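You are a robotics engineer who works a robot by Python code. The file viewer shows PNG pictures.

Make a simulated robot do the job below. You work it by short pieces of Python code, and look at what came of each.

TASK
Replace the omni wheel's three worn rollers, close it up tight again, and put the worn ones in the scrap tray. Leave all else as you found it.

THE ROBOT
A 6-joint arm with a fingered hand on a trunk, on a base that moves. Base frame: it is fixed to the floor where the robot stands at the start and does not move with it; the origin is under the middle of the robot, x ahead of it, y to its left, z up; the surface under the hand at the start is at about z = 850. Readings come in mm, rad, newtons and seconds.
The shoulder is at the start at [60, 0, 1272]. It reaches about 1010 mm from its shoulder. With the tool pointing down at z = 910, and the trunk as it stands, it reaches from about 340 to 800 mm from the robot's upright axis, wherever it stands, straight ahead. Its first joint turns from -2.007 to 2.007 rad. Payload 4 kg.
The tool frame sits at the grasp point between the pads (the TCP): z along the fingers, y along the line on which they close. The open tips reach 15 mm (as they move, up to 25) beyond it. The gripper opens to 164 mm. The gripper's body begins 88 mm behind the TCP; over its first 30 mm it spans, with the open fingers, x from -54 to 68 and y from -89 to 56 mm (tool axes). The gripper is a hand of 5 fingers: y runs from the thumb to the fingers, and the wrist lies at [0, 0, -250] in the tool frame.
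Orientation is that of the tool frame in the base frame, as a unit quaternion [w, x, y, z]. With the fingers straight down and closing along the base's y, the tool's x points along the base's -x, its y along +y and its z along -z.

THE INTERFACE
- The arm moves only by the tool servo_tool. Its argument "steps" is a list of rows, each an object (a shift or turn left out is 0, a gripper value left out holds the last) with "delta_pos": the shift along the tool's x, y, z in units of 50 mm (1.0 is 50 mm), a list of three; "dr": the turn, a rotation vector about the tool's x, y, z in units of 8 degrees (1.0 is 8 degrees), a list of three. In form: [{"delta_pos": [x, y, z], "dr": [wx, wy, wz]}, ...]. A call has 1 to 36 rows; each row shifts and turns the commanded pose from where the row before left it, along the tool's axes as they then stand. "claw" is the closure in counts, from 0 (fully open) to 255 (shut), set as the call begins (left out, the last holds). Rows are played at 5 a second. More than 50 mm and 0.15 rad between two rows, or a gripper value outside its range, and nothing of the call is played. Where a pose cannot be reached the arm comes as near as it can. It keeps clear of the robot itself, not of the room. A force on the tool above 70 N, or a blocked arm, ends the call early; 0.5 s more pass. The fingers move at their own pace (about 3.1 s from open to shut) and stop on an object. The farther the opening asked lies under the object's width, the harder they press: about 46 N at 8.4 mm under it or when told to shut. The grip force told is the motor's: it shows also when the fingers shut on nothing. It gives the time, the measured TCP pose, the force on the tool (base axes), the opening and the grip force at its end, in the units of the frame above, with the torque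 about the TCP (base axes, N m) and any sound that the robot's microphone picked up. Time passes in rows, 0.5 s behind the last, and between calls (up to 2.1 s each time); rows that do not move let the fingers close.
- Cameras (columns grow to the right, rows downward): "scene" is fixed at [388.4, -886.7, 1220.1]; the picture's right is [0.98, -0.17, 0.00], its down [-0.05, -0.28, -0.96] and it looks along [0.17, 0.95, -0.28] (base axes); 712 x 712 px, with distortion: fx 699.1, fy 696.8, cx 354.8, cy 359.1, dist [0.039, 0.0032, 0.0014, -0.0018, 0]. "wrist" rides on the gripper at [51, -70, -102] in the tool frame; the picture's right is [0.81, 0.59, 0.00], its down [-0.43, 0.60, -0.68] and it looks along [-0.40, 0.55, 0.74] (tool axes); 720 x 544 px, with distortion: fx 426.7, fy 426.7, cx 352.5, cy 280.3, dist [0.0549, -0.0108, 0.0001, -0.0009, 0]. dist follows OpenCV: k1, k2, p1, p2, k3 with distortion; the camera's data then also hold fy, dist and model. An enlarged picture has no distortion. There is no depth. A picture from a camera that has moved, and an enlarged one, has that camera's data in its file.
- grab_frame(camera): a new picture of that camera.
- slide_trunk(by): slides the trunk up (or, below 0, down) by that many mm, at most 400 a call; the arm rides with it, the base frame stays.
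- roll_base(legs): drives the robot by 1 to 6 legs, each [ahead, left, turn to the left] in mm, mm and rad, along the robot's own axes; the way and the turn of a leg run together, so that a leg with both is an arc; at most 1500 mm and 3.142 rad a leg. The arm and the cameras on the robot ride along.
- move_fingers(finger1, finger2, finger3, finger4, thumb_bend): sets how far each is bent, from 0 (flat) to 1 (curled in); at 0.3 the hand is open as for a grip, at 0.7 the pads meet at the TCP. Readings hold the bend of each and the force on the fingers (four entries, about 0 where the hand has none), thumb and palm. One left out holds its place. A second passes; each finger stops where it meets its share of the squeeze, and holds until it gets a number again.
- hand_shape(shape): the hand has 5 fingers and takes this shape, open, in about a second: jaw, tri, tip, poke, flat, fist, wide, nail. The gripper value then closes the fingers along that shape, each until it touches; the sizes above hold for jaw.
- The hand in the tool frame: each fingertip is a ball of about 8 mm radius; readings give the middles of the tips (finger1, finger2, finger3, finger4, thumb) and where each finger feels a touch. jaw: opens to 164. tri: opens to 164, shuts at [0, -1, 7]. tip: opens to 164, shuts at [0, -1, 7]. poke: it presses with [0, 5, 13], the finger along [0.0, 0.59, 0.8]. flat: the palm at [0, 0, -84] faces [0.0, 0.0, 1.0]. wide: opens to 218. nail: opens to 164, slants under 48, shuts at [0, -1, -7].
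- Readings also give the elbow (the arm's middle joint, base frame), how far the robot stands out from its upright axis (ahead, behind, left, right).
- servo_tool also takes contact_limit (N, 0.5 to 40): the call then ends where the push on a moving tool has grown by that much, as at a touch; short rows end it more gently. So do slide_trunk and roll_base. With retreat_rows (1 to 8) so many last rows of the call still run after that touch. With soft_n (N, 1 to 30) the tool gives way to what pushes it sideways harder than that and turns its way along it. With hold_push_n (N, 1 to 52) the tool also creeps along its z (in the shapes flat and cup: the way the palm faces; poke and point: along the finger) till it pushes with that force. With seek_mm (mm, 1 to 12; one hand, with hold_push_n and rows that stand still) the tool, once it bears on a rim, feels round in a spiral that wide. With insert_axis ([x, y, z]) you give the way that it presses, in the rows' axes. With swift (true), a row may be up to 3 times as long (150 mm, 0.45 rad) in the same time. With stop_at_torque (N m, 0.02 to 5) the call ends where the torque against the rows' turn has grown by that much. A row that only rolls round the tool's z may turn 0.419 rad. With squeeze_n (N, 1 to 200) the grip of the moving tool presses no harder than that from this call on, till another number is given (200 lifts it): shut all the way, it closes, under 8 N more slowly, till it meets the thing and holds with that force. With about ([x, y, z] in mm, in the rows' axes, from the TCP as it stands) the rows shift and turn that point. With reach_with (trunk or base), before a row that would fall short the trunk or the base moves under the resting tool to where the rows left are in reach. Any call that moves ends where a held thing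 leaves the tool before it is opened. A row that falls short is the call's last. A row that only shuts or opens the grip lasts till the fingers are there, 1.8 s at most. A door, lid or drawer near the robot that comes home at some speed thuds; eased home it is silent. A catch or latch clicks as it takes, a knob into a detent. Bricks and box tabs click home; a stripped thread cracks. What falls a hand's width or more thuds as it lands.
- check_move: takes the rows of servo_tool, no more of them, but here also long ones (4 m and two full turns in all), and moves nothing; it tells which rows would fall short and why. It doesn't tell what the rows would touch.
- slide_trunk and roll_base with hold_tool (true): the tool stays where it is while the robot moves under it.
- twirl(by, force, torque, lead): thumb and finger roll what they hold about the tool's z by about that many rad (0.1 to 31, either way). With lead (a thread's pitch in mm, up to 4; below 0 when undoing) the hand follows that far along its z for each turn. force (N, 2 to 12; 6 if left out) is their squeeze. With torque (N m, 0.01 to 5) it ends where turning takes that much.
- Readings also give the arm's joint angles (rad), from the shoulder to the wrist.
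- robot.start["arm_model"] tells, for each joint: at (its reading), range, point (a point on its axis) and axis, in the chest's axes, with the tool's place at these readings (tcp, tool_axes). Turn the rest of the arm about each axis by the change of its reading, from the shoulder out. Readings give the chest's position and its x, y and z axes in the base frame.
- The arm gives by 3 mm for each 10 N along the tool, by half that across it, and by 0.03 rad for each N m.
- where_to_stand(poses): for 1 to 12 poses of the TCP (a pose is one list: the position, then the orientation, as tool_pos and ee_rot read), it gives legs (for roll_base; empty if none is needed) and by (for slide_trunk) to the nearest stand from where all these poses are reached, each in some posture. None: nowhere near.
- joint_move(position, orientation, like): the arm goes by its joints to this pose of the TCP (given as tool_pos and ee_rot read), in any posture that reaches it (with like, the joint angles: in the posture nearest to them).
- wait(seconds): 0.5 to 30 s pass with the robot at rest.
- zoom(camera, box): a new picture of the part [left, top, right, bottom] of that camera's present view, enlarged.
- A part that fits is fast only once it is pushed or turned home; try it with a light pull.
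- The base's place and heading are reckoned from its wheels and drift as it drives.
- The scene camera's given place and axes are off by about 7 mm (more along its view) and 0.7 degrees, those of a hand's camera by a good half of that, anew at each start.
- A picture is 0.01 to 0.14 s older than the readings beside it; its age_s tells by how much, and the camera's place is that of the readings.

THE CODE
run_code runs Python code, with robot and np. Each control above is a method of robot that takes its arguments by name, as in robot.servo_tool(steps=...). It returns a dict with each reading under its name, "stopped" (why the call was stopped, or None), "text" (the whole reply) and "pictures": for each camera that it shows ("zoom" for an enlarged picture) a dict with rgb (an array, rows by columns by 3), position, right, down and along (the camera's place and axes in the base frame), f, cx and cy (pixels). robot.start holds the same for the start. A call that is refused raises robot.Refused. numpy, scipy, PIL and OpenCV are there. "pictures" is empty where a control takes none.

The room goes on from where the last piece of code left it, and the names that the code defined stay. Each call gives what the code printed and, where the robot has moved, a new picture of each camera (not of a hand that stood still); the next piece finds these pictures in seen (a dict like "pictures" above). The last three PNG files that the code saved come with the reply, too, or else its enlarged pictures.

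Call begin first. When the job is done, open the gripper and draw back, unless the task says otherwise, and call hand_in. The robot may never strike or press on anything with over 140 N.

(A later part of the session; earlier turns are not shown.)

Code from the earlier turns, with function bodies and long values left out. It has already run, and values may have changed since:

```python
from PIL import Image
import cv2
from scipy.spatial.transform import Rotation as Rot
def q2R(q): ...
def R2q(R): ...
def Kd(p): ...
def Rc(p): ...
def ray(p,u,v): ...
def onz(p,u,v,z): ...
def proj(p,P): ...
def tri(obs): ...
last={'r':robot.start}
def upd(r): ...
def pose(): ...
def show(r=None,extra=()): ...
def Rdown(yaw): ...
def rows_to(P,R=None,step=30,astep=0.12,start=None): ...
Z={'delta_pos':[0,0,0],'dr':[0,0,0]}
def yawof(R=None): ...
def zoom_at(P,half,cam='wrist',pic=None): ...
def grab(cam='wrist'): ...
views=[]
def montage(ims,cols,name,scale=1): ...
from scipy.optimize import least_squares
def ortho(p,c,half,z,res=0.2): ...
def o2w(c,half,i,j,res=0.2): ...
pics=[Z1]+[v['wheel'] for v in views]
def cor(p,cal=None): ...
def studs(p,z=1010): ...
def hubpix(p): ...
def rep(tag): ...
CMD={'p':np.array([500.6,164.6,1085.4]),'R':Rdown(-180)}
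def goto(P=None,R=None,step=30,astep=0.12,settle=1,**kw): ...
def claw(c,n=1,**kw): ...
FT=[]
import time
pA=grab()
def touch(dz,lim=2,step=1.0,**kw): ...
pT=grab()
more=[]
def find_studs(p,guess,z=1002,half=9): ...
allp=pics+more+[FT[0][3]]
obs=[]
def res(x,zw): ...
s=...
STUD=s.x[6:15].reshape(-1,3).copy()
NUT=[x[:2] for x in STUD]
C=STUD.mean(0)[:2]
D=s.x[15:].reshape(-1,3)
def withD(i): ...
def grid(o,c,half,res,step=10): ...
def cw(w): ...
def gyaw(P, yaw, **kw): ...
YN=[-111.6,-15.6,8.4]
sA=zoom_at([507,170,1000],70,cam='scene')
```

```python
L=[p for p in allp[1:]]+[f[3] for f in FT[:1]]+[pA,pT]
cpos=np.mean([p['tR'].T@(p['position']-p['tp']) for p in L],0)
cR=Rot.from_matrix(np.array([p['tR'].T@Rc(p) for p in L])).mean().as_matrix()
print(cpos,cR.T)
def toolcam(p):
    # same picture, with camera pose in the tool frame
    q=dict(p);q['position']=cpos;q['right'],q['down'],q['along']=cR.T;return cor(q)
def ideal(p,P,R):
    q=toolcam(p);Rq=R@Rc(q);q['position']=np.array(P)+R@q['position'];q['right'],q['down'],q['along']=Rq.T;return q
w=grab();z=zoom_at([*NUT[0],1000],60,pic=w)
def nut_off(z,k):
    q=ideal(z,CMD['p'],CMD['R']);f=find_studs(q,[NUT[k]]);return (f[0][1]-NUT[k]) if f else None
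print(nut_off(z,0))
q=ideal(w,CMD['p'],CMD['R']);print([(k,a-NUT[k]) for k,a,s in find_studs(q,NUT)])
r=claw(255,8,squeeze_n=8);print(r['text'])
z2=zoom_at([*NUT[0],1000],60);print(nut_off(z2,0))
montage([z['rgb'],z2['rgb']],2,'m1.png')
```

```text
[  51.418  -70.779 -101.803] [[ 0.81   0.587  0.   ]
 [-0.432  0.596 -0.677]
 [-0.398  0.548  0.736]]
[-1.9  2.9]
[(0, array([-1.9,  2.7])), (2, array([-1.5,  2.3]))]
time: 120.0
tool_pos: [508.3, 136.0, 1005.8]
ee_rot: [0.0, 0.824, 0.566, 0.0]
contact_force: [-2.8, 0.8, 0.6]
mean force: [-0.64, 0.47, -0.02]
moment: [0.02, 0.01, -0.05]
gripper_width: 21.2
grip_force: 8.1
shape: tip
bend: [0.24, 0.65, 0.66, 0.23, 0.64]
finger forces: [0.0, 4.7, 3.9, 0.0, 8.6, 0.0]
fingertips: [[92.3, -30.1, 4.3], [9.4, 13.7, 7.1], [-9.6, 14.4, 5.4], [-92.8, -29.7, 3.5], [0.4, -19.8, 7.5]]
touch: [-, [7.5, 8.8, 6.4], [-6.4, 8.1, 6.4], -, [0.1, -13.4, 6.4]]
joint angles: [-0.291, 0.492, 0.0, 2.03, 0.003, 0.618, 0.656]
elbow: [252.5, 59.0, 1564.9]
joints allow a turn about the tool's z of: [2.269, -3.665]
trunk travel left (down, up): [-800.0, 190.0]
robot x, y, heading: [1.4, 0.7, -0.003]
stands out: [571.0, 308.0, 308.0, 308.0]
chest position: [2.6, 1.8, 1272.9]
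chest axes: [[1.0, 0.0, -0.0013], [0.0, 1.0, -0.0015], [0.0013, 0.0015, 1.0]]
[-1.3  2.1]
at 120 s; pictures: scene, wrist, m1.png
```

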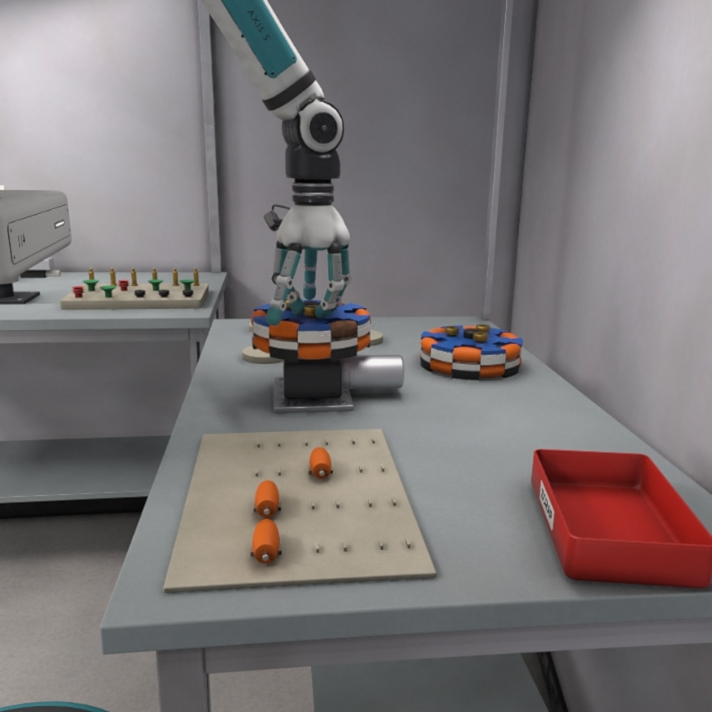

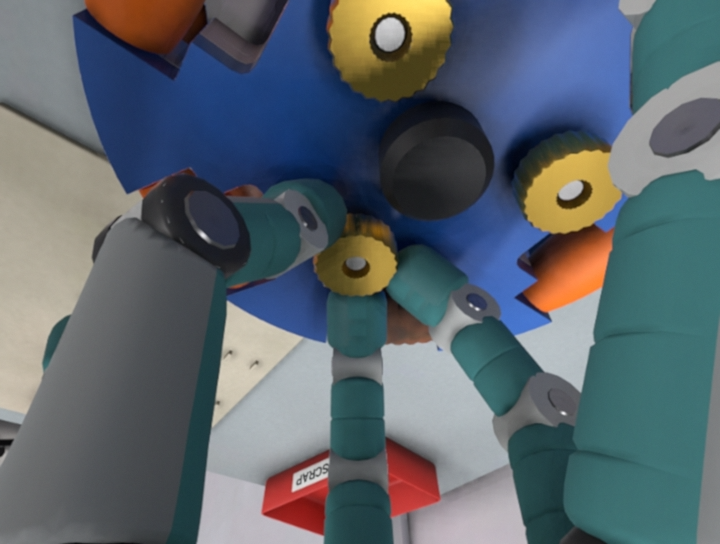

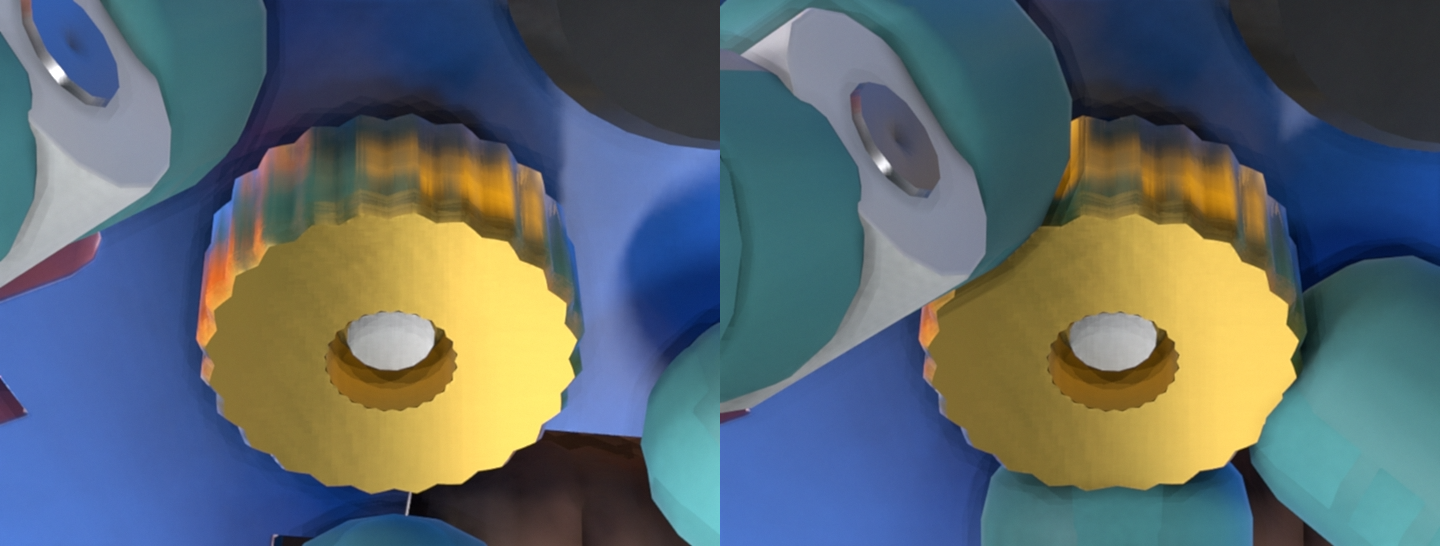

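```python
_goto=goto
def goto(P=None,R=None,step=30,astep=0.12,settle=1,filt=0.3,**kw):
    p_before=CMD['p'].copy();Rt=CMD['R'] if R is None else R
    r=_goto(P,R,step,astep,settle,**kw)
    if r['stopped']:
        if np.linalg.norm(Rot.from_matrix(Rt.T@p_R0(p_before)).as_rotvec())<1e-6 if False else R is None:
            CMD['R']=Rt
            # the commanded pose lies on the row's line
            d=np.array(P,float)-p_before;n=np.linalg.norm(d)
            if n>0 and 'as much as was asked' in r['stopped']:
                d/=n;CMD['p']=p_before+d*((np.array(r['tool_pos'])-p_before)@d)
    elif filt and settle>=1 and np.linalg.norm(r['contact_force'])<2.5 and np.linalg.norm(CMD['p']-p_before)>3:
        CMD['p']=CMD['p']+filt*(np.array(r['tool_pos'])-CMD['p'])
    return r
claw(cw(34),4)
CMD['p']=CMD['p']+[1.2,-1.4,0]
r=goto([*NUT[0],1006],settle=2,filt=0)
r=claw(255,8,squeeze_n=25);show(extra=['fingertips','touch','finger forces'])
z0=zoom_at([*NUT[0],1000],60)
for i in range(6):
    CMD['yaw']+=4
    r=goto(None,Rdown(CMD['yaw']),astep=0.02,settle=2);print(round(yawof(),1),r['moment'],r['contact_force'],r['fingertips'][1:3],r['fingertips'][4],r['finger forces'])
z1=zoom_at([*NUT[0],1000],60)
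montage([z0['rgb'],z1['rgb']],2,'m1.png')
```

```text
t 125.1 pos [508.3, 137.9, 1005.8] q [0.0, 0.824, 0.566, 0.001] F [1.0, -1.0, -0.4] M [-0.05, -0.04, 0.03] w 20.0 gf 17.6 stopped None
   fingertips [[90.0, -30.2, 4.5], [9.8, 14.5, 6.5], [-11.1, 15.3, 7.6], [-90.2, -29.4, 5.6], [0.4, -17.5, 5.5]]
   touch [None, [7.9, 9.9, 6.9], [-8.1, 10.0, 7.1], None, [-0.4, -12.1, 5.8]]
   finger forces [0.1, 9.7, 11.2, 0.0, 16.8, 0.1]
-107.2 [-0.03, -0.02, -0.02] [0.4, -1.0, 0.3] [[9.9, 14.9, 5.7], [-12.3, 13.8, 6.3]] [0.4, -17.5, 5.5] [0.1, 10.0, 12.6, 0.0, 17.8, 0.0]
-103.3 [0.01, 0.01, -0.04] [0.0, 1.7, 0.9] [[11.5, 16.0, 6.1], [-10.8, 14.6, 7.3]] [0.4, -17.5, 5.5] [0.0, 9.9, 10.7, 0.0, 17.1, 0.0]
-99.4 [0.0, -0.03, 0.0] [1.9, 0.0, 0.7] [[9.9, 15.1, 5.5], [-10.8, 14.6, 7.3]] [0.4, -17.5, 5.5] [0.0, 14.6, 15.0, 0.0, 23.7, 0.0]
-95.4 [-0.02, 0.0, -0.09] [1.8, -1.0, -0.3] [[10.2, 14.1, 7.3], [-10.6, 14.6, 7.6]] [0.4, -17.5, 5.5] [0.0, 9.7, 11.5, 0.1, 17.2, 0.0]
-91.2 [-0.03, -0.01, 0.0] [1.1, -1.5, -0.2] [[10.2, 14.1, 7.3], [-11.1, 15.0, 7.2]] [0.4, -17.5, 5.5] [0.1, 13.2, 14.1, 0.0, 22.0, 0.0]
-86.9 [-0.04, -0.03, 0.0] [2.6, -1.5, -0.1] [[10.2, 14.1, 7.3], [-11.1, 15.0, 7.2]] [0.4, -17.5, 5.5] [0.0, 13.7, 15.6, 0.0, 22.4, 0.0]
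at 134 s; pictures: scene, wrist, m1.png
```

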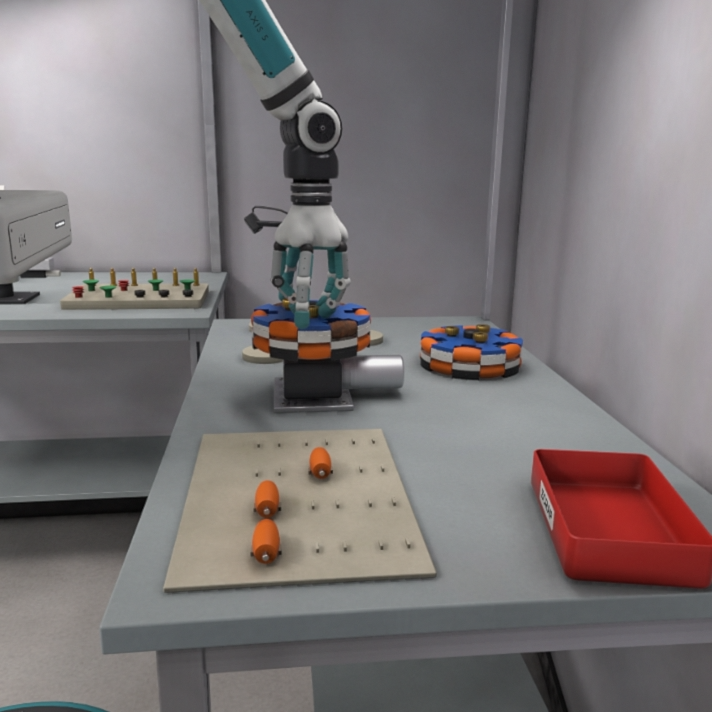

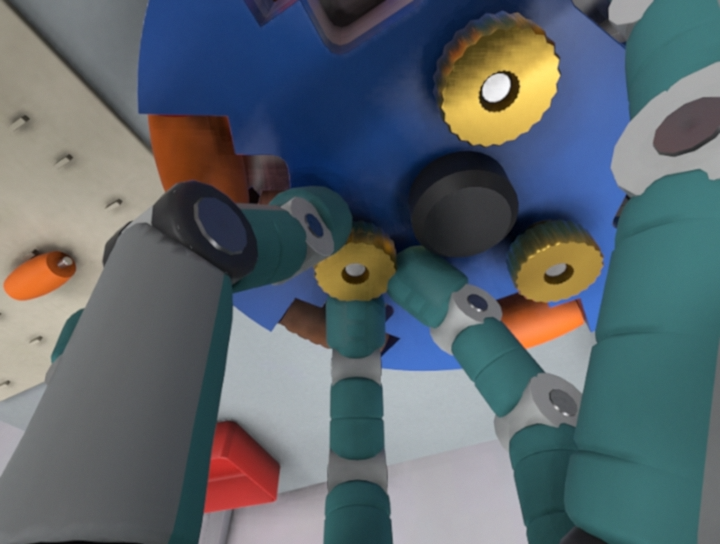

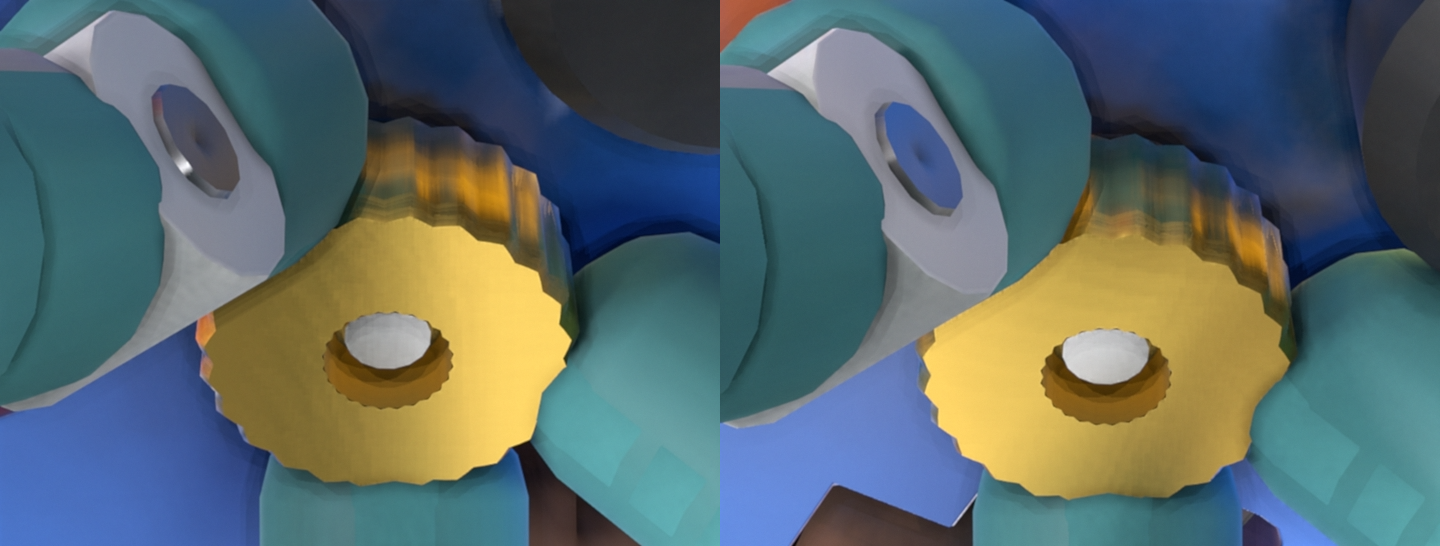

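```python
claw(cw(33),4)
gyaw([*NUT[0],1006],YN[0],settle=2)
s0=zoom_at([507,150,1000],60,cam='scene')
r=upd(robot.twirl(by=-6.28,force=6,lead=-1.25));print(r['text'])
s1=zoom_at([507,150,1000],60,cam='scene')
montage([s0['rgb'],s1['rgb']],2,'m1.png')
```

```text
time: 172.3
tool_pos: [509.4, 141.2, 1020.6]
ee_rot: [0.001, -0.219, 0.976, 0.006]
contact_force: [0.3, 2.4, -0.4]
mean force: [0.11, 2.52, 1.22]
moment: [0.07, -0.01, -0.02]
gripper_width: 3.6
grip_force: 6.4
shape: tip
bend: [0.22, 0.69, 0.68, 0.22, 0.71]
finger forces: [0.0, 0.0, 4.1, 0.0, 0.0, 0.1]
fingertips: [[93.7, -30.7, 2.9], [6.8, 9.0, 4.6], [-6.8, 8.3, 7.3], [-93.9, -30.9, 2.4], [0.1, -2.8, 3.9]]
touch: [-, -, [-4.3, 7.0, 12.9], -, -]
joint angles: [-0.293, 0.461, 0.0, 2.033, 0.019, 0.642, -1.735]
elbow: [245.1, 53.1, 1570.2]
trunk travel left (down, up): [-800.0, 190.0]
robot x, y, heading: [1.4, 0.7, -0.003]
stands out: [619.0, 308.0, 308.0, 308.0]
chest position: [2.6, 0.7, 1272.0]
chest axes: [[1.0, 0.0, -0.0015], [0.0, 1.0, -0.0017], [0.0015, 0.0017, 1.0]]
fingers rolled: -3.334
strokes: 4
stopped: the grip shut on nothing
at 172 s; pictures: scene, wrist, m1.png
```

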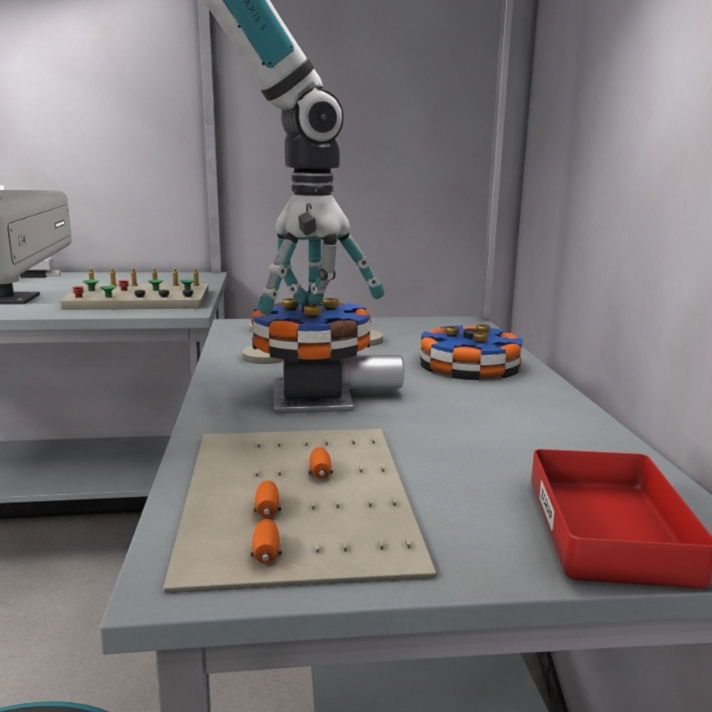

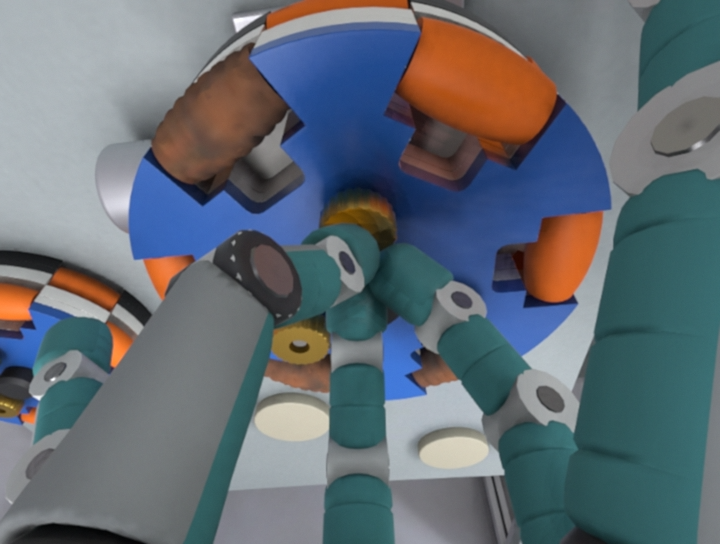

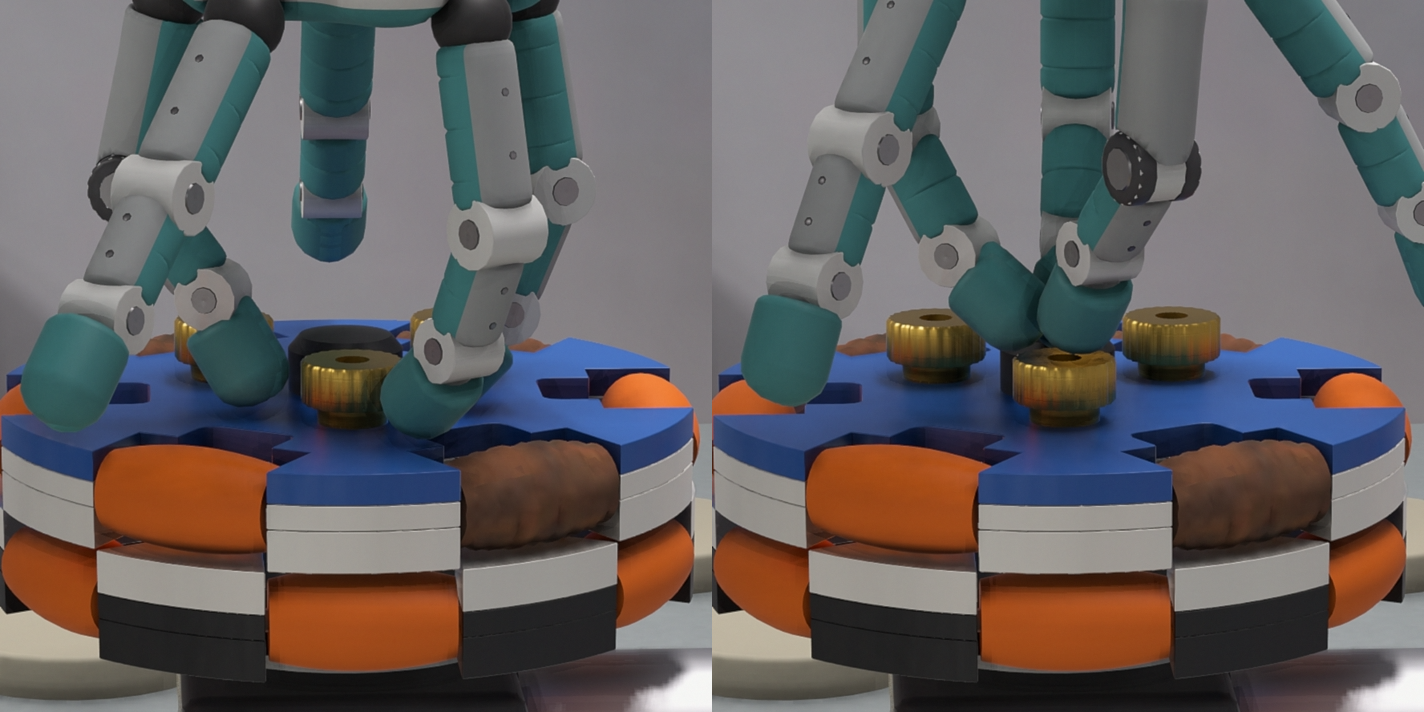

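```python
def resync(n=4):
    # re-estimate the commanded pose from several readings
    ps=[];Rs=[]
    for i in range(n):
        d=[[0,0,-.1],[0,0,-.14],[0,0,-.08],[0,0,-.12]][i%4]
        r=upd(robot.servo_tool(steps=[{'delta_pos':d,'dr':[0,0,0]},{'delta_pos':[-x for x in d],'dr':[0,0,0]},Z,Z]))
        p,R=pose();ps.append(p);Rs.append(R)
        w=grab();ps.append(w['position']-R@cpos)
    CMD['p']=np.mean(ps,0);CMD['R']=Rot.from_matrix(np.array(Rs)).mean().as_matrix()
    y=yawof(CMD['R']);y0=CMD.get('yaw',y)
    return CMD['p'],y
CMD['p'],CMD['R']=pose()
goto(CMD['p']+[0,0,25],step=8,filt=0)
claw(cw(36),6)
print(resync());CMD['yaw']=yawof(CMD['R'])
gyaw([*NUT[0],1040],YN[0]-26,settle=2);show()
SB=[270,280,352,362]
def szoom(box=SB):
    return robot.zoom(camera='scene',box=box)['pictures']['zoom']
sref=szoom([252,270,372,390])
Image.fromarray(sref['rgb']).save('m1.png')
```

```text
(array([ 507.447,  139.6  , 1045.072]), np.float64(25.32949899584877))
t 185.7 pos [507.1, 138.1, 1040.7] q [0.0, 0.932, 0.362, 0.0] F [-0.4, 0.5, 0.3] M [0.01, -0.01, -0.03] w 35.4 gf 0.0 stopped None
at 186 s; pictures: scene, wrist, m1.png
```

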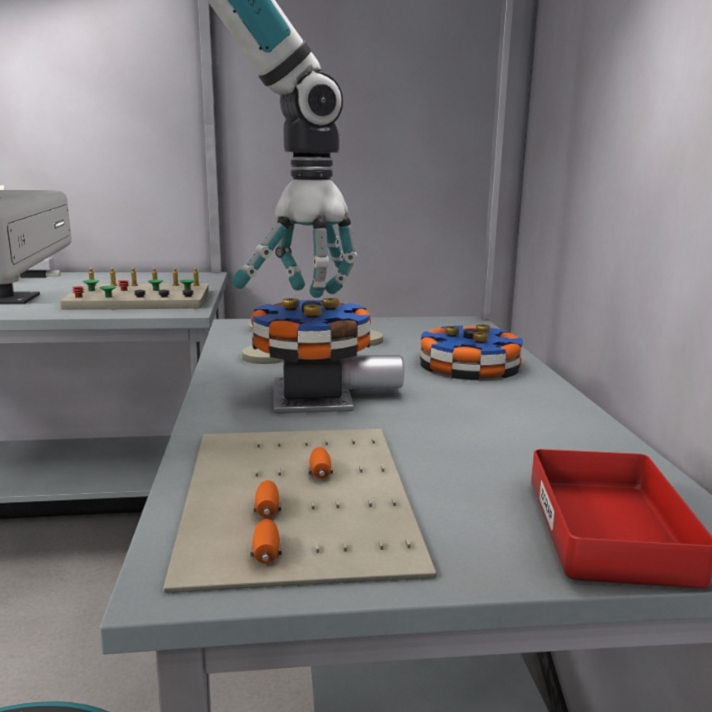

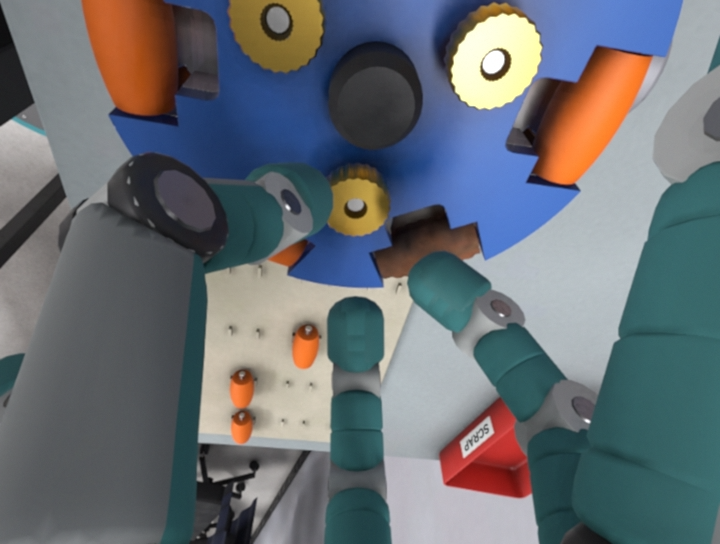

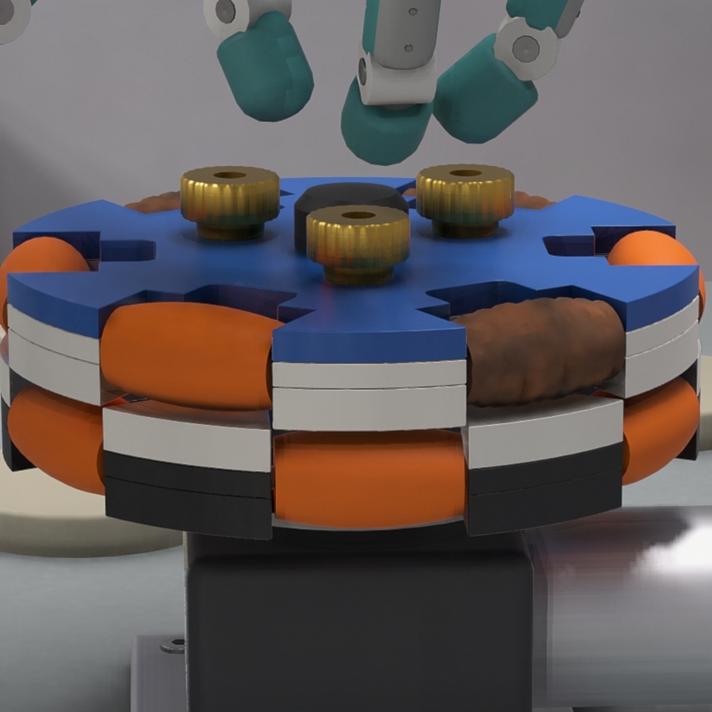

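```python
def roll(dyaw,n=None,extra=0,**kw):
    n=n or int(np.ceil(abs(dyaw)/20))
    rows=[{'delta_pos':[0,0,0],'dr':[0,0,-dyaw/n/8]}]*n+[Z]*extra
    r=upd(robot.servo_tool(steps=rows,**kw))
    if r['stopped']:
        print('STOPPED',r['stopped']);y=yawof();y+=360*round((CMD['yaw']-y)/360);CMD['yaw']=y
    else: CMD['yaw']+=dyaw
    CMD['R']=Rdown(CMD['yaw'])
    return r
def tipc():
    f=np.array(last['r']['fingertips'])[[1,2,4]]
    A=np.c_[2*f[:,:2],np.ones(3)];x=np.linalg.solve(A,(f[:,:2]**2).sum(1));return np.r_[x[:2],np.sqrt(x[2]+x[0]**2+x[1]**2)]
def stroke(k,z,ang=52,sq=8,verbose=True,opn=34):
    # ang>0: anticlockwise (undo). The hand starts open at the stroke's start angle
    r=claw(255,1,squeeze_n=sq)
    for i in range(4):
        if r['grip_force']>0.7*sq and r['finger forces'][4]>0.4*sq: break
        r=claw(255,1)
    a=(r['gripper_width'],r['grip_force'],tipc().round(1))
    assert 17<r['gripper_width']<27,r['text']
    r=roll(ang,extra=1)
    if verbose: print(round(CMD['yaw']),r['tool_pos'],a,r['contact_force'],r['moment'][2],r['gripper_width'])
    assert not r['stopped']
    return r
def unstroke(k,z,ang=52,opn=34):
    claw(cw(opn),1)
    r=roll(-ang)
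    r=goto([*NUT[k],z],settle=0,filt=0)
    return r
t0=time.time()
r=goto([*NUT[0],1020],step=10);r=goto([*NUT[0],1007],step=3,contact_limit=4);show()
for i in range(7):
    stroke(0,1007);unstroke(0,1007+0.2*(i+1))
print(time.time()-t0,last['r']['time'])
goto([*NUT[0],1040],step=10)
s1=szoom([252,270,372,390])
montage([sref['rgb'][100:400,200:520],s1['rgb'][100:400,200:520]],2,'m1.png',2)
```

```text
t 187.9 pos [508.7, 138.2, 1008.2] q [0.0, 0.931, 0.364, -0.001] F [0.2, -0.6, -0.8] M [0.01, -0.03, -0.01] w 35.4 gf 0.0 stopped None
-86 [508.8, 138.0, 1008.1] (21.2, 8.4, array([ 0. ,  0.2, 18.3])) [-1.7, 2.0, -0.3] -0.01 21.4
-86 [507.8, 137.1, 1006.8] (19.6, 6.8, array([ 1.7, -1. , 18.4])) [-0.5, 1.5, 0.5] -0.02 19.1
-86 [508.0, 137.2, 1006.9] (21.8, 6.0, array([ 1.5, -0.6, 19. ])) [3.1, 2.8, -0.2] -0.05 22.3
-86 [507.8, 138.7, 1007.4] (23.2, 7.3, array([ 0.6, -0.8, 18.7])) [2.6, 1.3, -0.3] -0.05 22.6
-86 [507.3, 137.5, 1006.9] (21.8, 5.7, array([ 2. , -0.3, 19. ])) [1.6, -1.8, -0.7] -0.04 21.8
-86 [507.2, 136.1, 1008.4] (18.2, 7.2, array([-0.1,  0.2, 18.7])) [1.6, 3.2, -0.2] -0.02 18.3
-86 [508.4, 136.3, 1007.7] (20.5, 6.2, array([ 0.5, -0.5, 18.6])) [0.6, 0.7, 0.0] -0.01 20.6
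82.95124506950378 227.0
at 228 s; pictures: scene, wrist, m1.png
```

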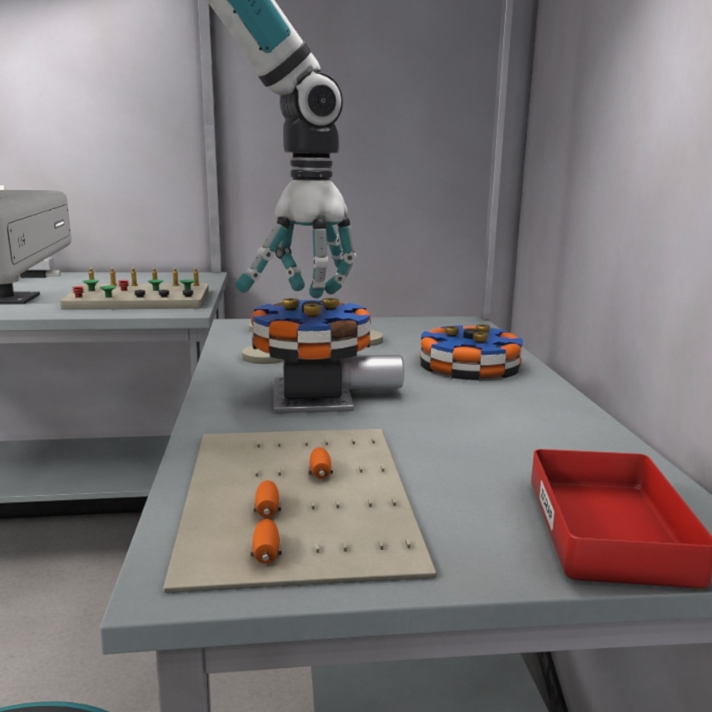

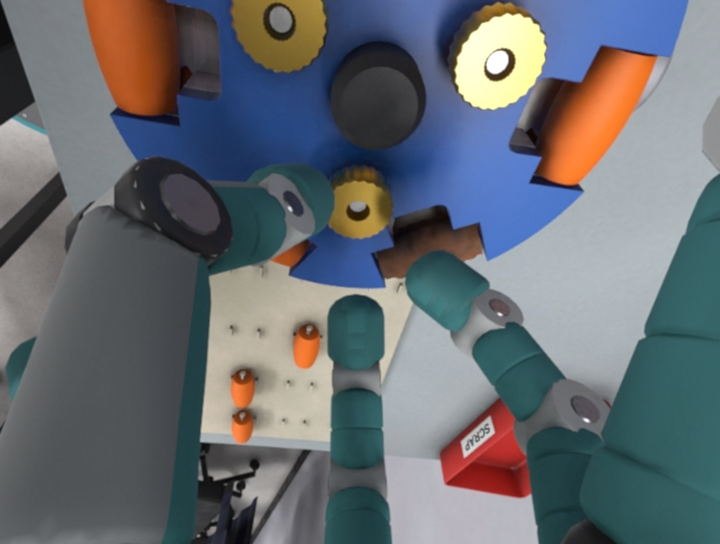

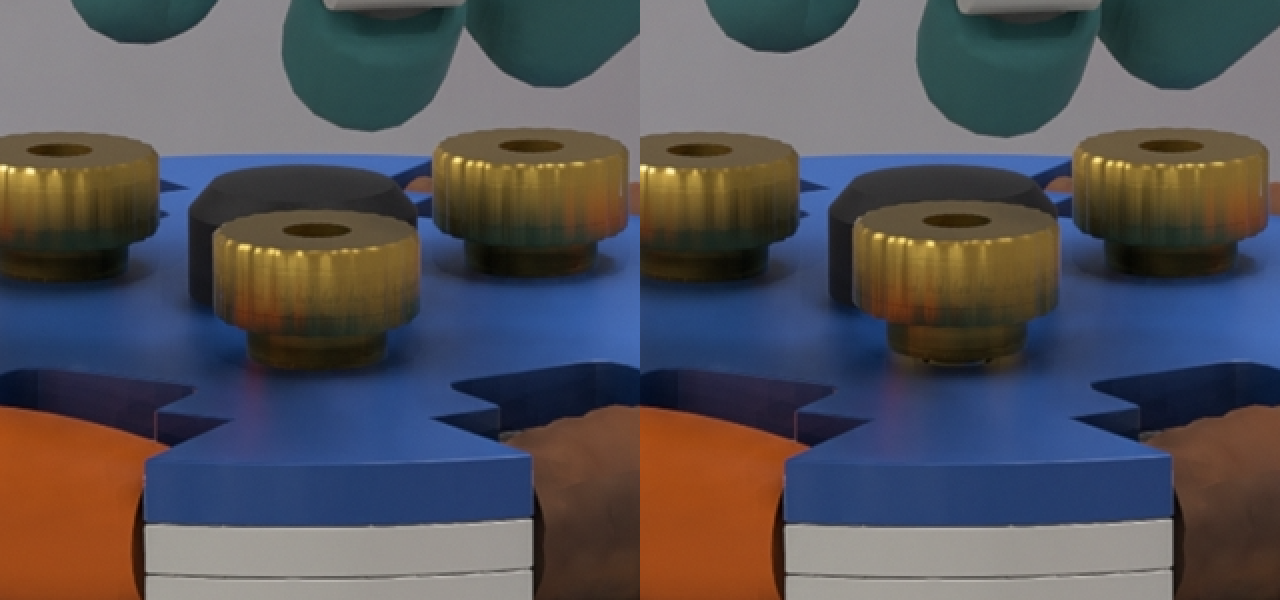

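```python
RISE={0:1.7,1:0,2:0}
def pulltest(d=2.5):
    r=goto(CMD['p']+[0,0,d],settle=2,filt=0)
    return r.get('mean force',r['contact_force'])[2]
def undo(k,n,ang=52,every=2):
    for i in range(n):
        z=1006+RISE[k]
        stroke(k,z,ang,verbose=False);RISE[k]+=1.25*ang/360
        if i%every==every-1:
            f=pulltest();print(i,round(RISE[k],2),'pull',f,last['r']['gripper_width'],last['r']['tool_pos'],tipc())
            if f>-1.5:
                f=pulltest(2);print('  more',f)
                if f>-1.5: print('free');return True
            goto([*NUT[k],1006+RISE[k]],settle=0,filt=0)
        unstroke(k,1006+RISE[k],ang)
    return False
r=goto([*NUT[0],1020],step=10);r=goto([*NUT[0],1006+RISE[0]],step=3,contact_limit=4);show()
free=undo(0,12)
s1=szoom([252,270,372,390])
Image.fromarray(s1['rgb']).save('m1.png')
```

```text
t 230.6 pos [507.8, 136.6, 1006.4] q [0.001, 0.932, 0.362, -0.001] F [-0.1, 0.1, 0.0] M [-0.01, 0.01, 0.02] w 33.4 gf 0.1 stopped None
1 2.06 pull -4.7 19.4 [507.5, 136.6, 1009.0] [ 2.094  0.26  18.113]
3 2.42 pull -4.32 20.8 [508.5, 137.3, 1009.9] [-0.129  0.051 18.251]
5 2.78 pull -3.46 18.8 [507.9, 137.3, 1010.5] [ 0.646 -0.38  18.623]
7 3.14 pull -4.06 18.3 [507.7, 138.1, 1010.3] [ 0.438  0.65  18.464]
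9 3.51 pull -4.8 19.8 [508.7, 137.3, 1011.8] [ 0.837  0.876 18.582]
11 3.87 pull -4.56 23.8 [508.7, 137.9, 1011.3] [ 0.346  0.427 18.535]
at 309 s; pictures: scene, wrist, m1.png
```

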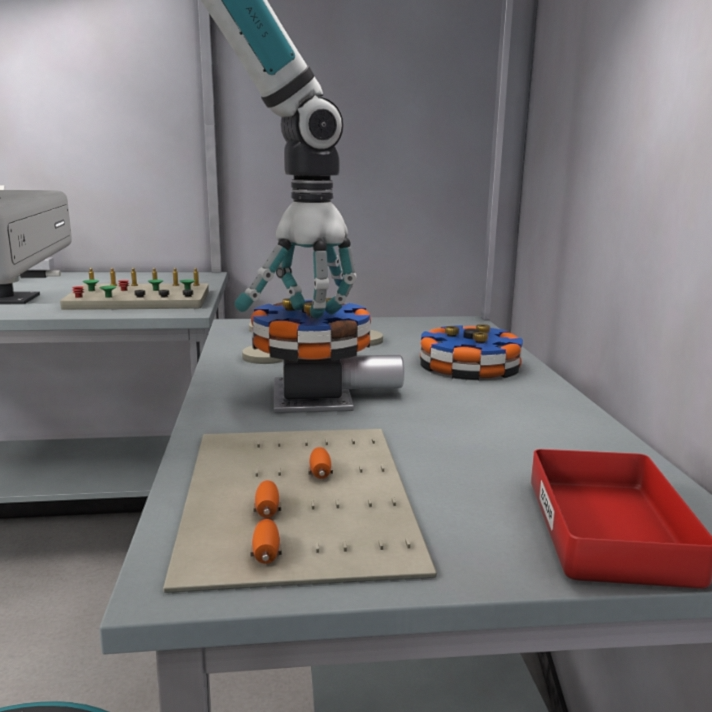

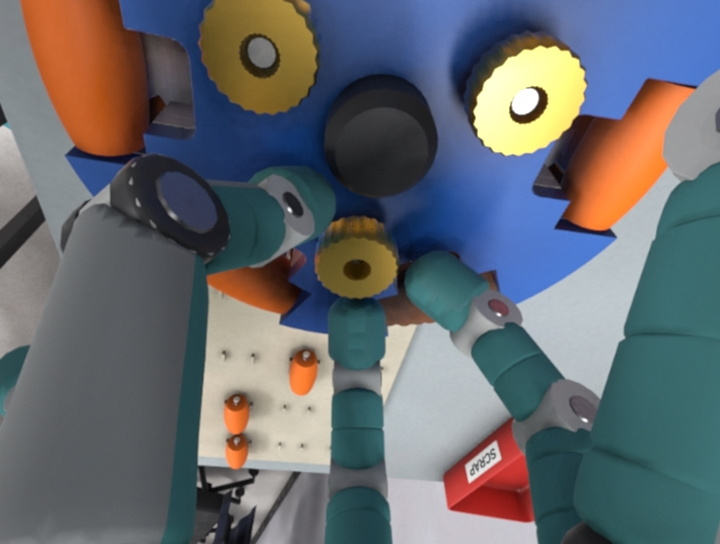

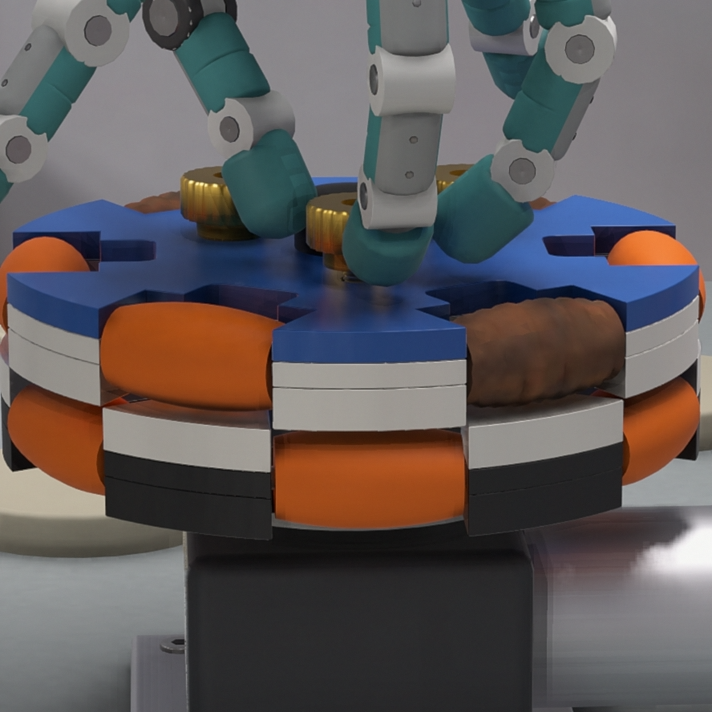

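```python
free=undo(0,14)
Image.fromarray(grid(ortho(cor(views[4]['full']),[480,-130],250,855,0.5),[480,-130],250,0.5,50)).save('m2.png')
s1=szoom([252,270,372,390])
Image.fromarray(s1['rgb']).save('m1.png')
```

```text
1 4.23 pull -4.0 19.1 [508.2, 137.2, 1012.6] [ 0.227  0.466 18.272]
3 4.59 pull -5.16 22.2 [507.5, 135.2, 1012.5] [ 0.499  0.848 18.349]
5 4.95 pull -5.53 23.6 [508.8, 137.8, 1013.7] [ 0.792 -0.153 18.779]
7 5.31 pull 0.1 20.7 [507.2, 137.6, 1013.8] [ 1.861  0.247 18.849]
  more -1.13
free
at 355 s; pictures: scene, wrist, m2.png, m1.png
```

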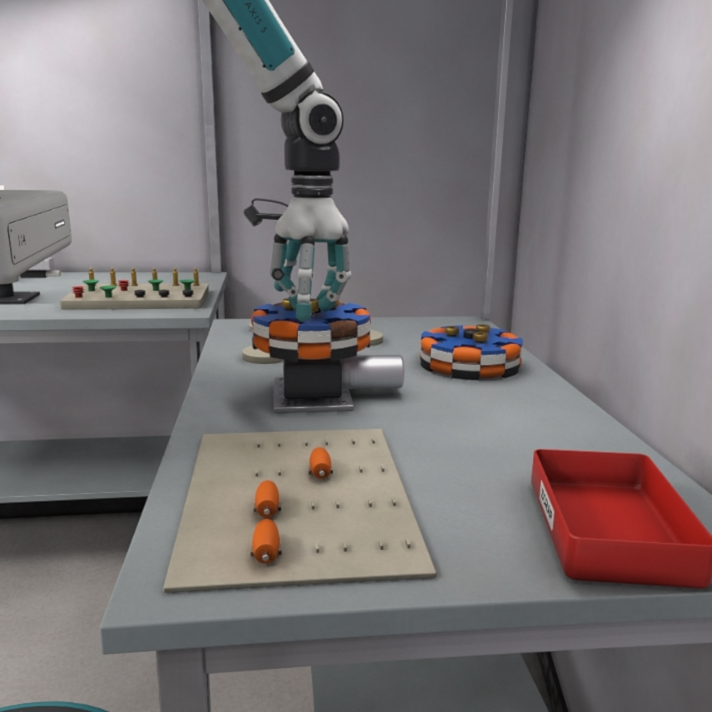

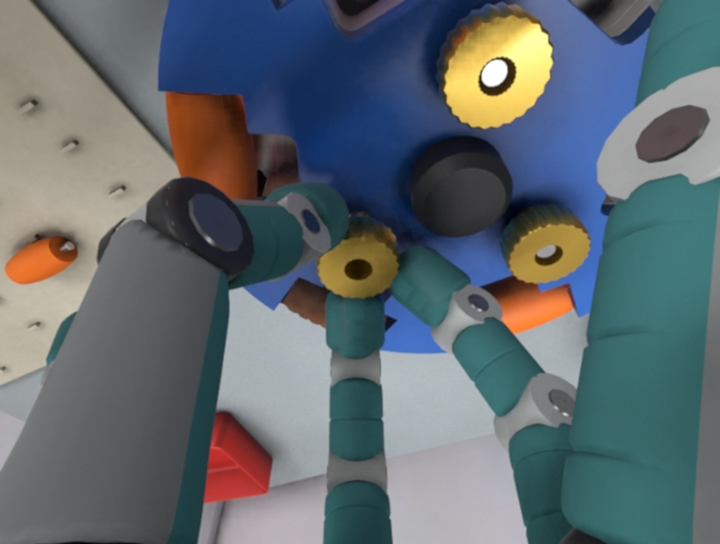

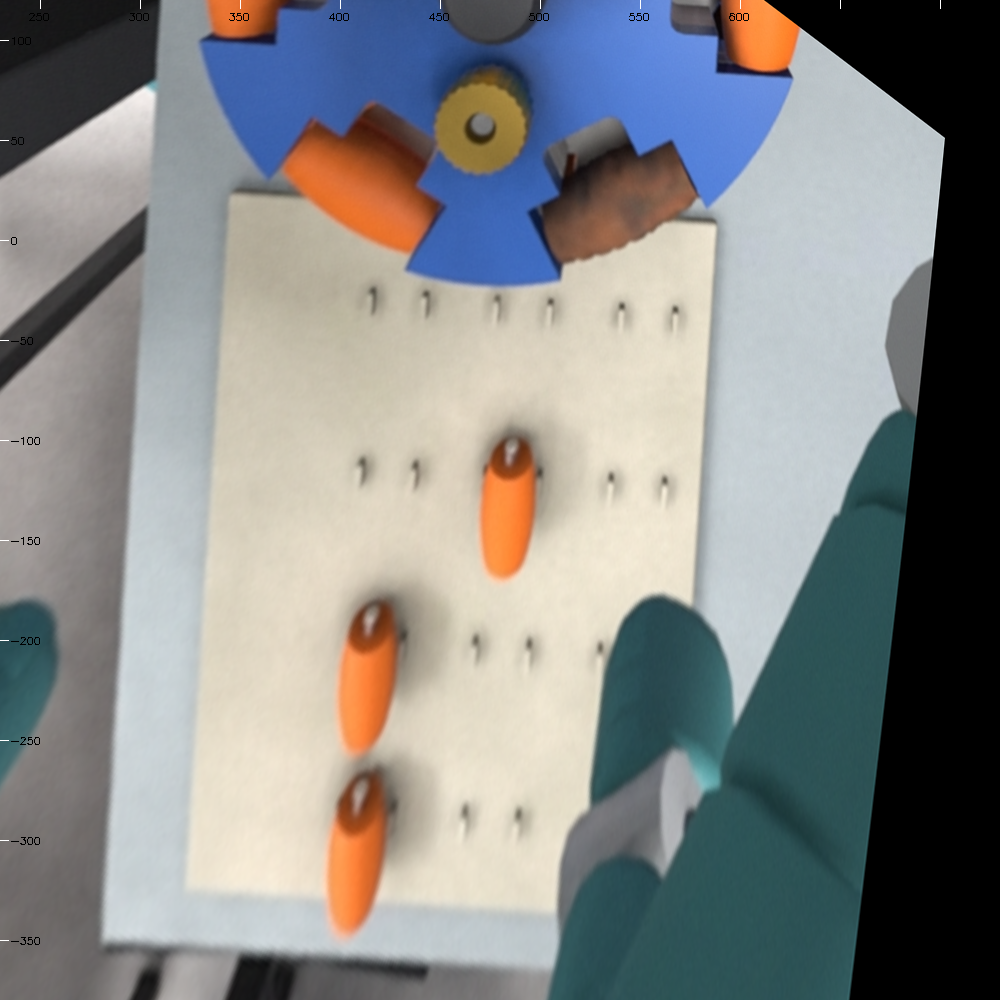

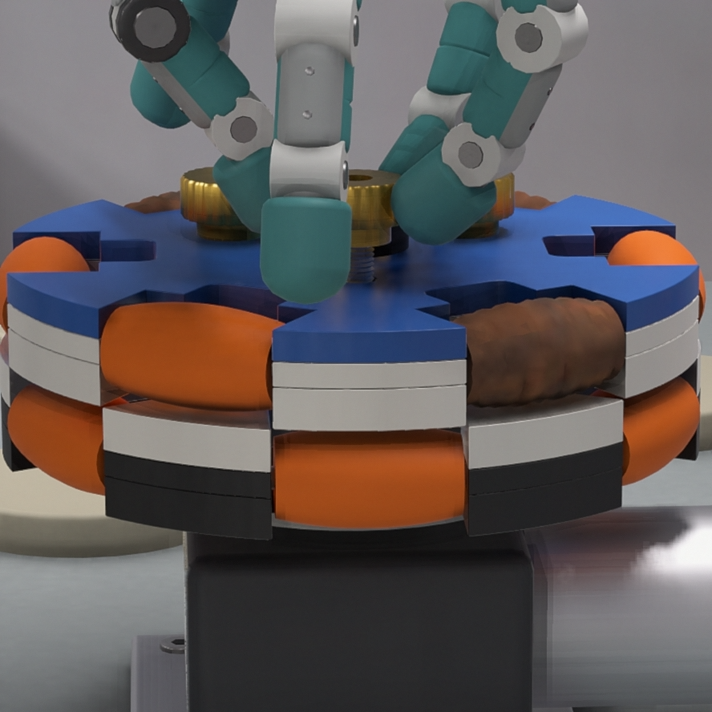

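```python
r=goto(CMD['p']+[0,0,14],step=2,contact_limit=4,filt=0);show()
r=goto([*NUT[0],1060],step=10);show()
hN=zoom_at(np.array(r['tool_pos']),55)
s1=szoom([252,250,372,370])
PARK=[np.array([645.,-140]),np.array([645.,-80]),np.array([645.,-20])]
gyaw([*PARK[0],1060],-90,step=25)
goto([*PARK[0],910],step=25,settle=2);show()
montage([s1['rgb'][:546],hN['rgb']],2,'m1.png')
```

```text
t 356.6 pos [507.6, 137.7, 1030.9] q [-0.001, 0.679, 0.735, -0.001] F [0.2, 0.6, -0.6] M [-0.02, -0.03, -0.04] w 20.6 gf 8.6 stopped None
t 357.9 pos [506.6, 137.9, 1061.2] q [-0.001, 0.679, 0.735, -0.001] F [-1.4, -0.7, 0.0] M [0.01, 0.01, 0.0] w 20.6 gf 8.1 stopped None
t 363.0 pos [646.0, -139.7, 910.5] q [0.001, 0.708, 0.707, 0.0] F [0.0, -0.4, -0.4] M [0.0, 0.04, -0.01] w 21.5 gf 7.9 stopped None
at 363 s; pictures: scene, wrist, m1.png
```

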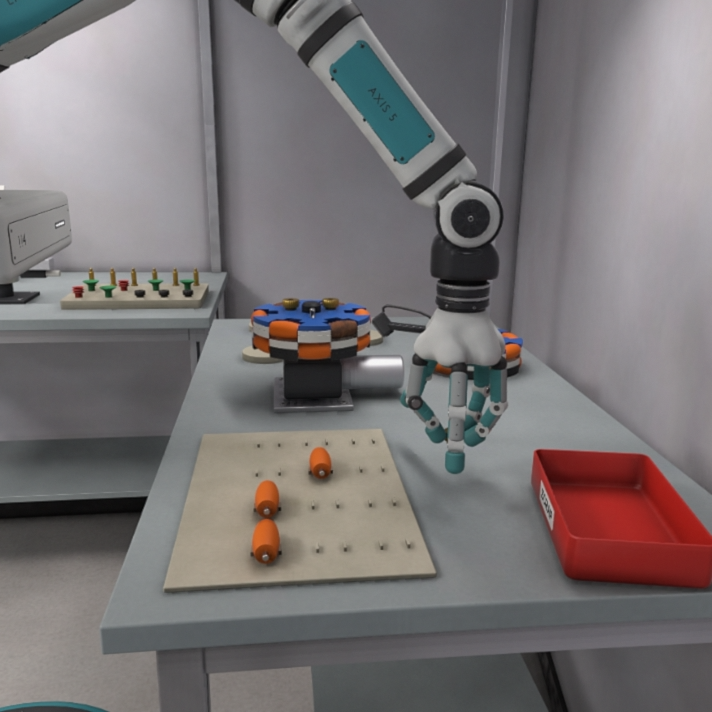

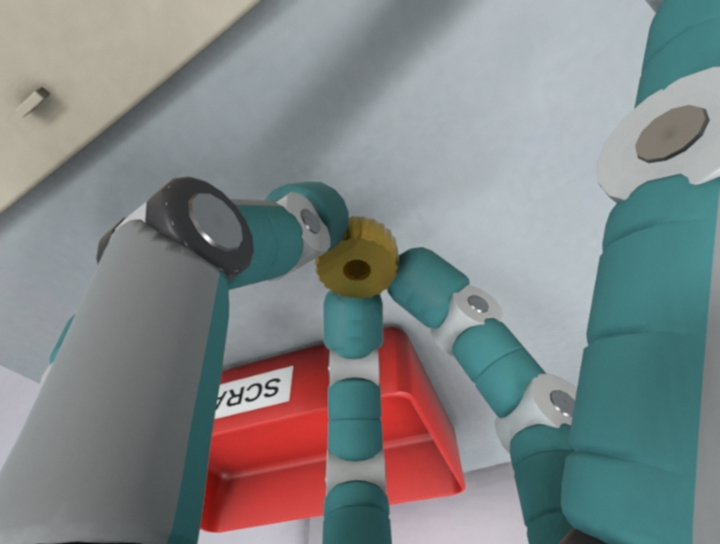

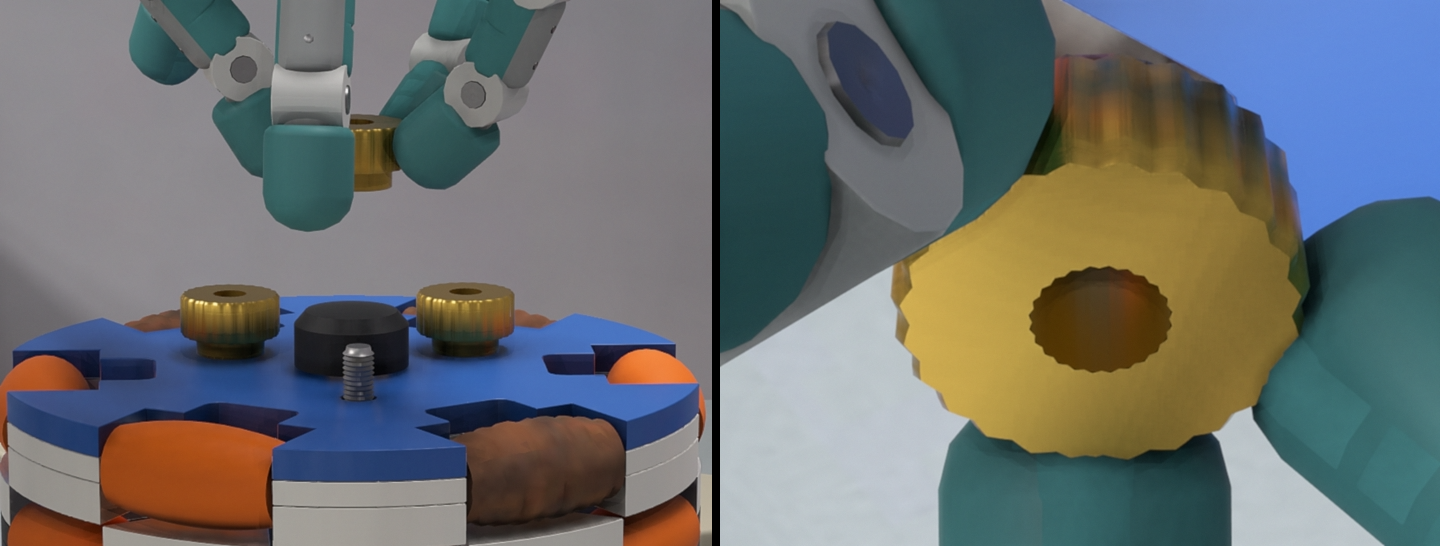

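```python
def lower(zmin,lim=2.5,step=1.0,confirm=1.2):
    # go down until a lasting touch
    for i in range(4):
        P=CMD['p'].copy();P[2]=zmin
        r=goto(P,step=step,settle=0,contact_limit=lim,filt=0)
        st=r['stopped']
        r=upd(robot.wait(seconds=0.5))
        if not st or r['contact_force'][2]>confirm: break
        r=goto(CMD['p']-[0,0,0.7],settle=3,filt=0)
        if r.get('mean force',r['contact_force'])[2]>confirm: break
    return r
goto([*PARK[0],880],step=10)
r=lower(862);show(extra=['finger forces','fingertips','touch'])
s1=zoom_at([*PARK[0],870],60,cam='scene');w=grab()
Image.fromarray(s1['rgb']).save('m1.png')
```

```text
STOPPED stopped in row 16: the force on the tool changed by as much as was asked; the commanded pose now lies on the row's line, as far along as the tool got
t 370.0 pos [644.7, -138.1, 869.3] q [0.002, 0.708, 0.707, 0.0] F [-0.4, -0.6, 1.6] M [-0.03, -0.04, -0.01] w 22.2 gf 7.9 stopped None
   finger forces [0.0, 4.4, 5.1, 0.1, 7.9, 0.0]
   fingertips [[100.0, -32.2, -0.2], [11.6, 14.8, 7.1], [-10.3, 15.8, 5.6], [-89.6, -28.6, 5.1], [0.2, -17.3, 6.1]]
   touch [None, [8.0, 9.9, 7.2], [-8.2, 9.5, 5.5], None, [-0.2, -13.1, 5.8]]
at 370 s; pictures: scene, wrist, m1.png
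```

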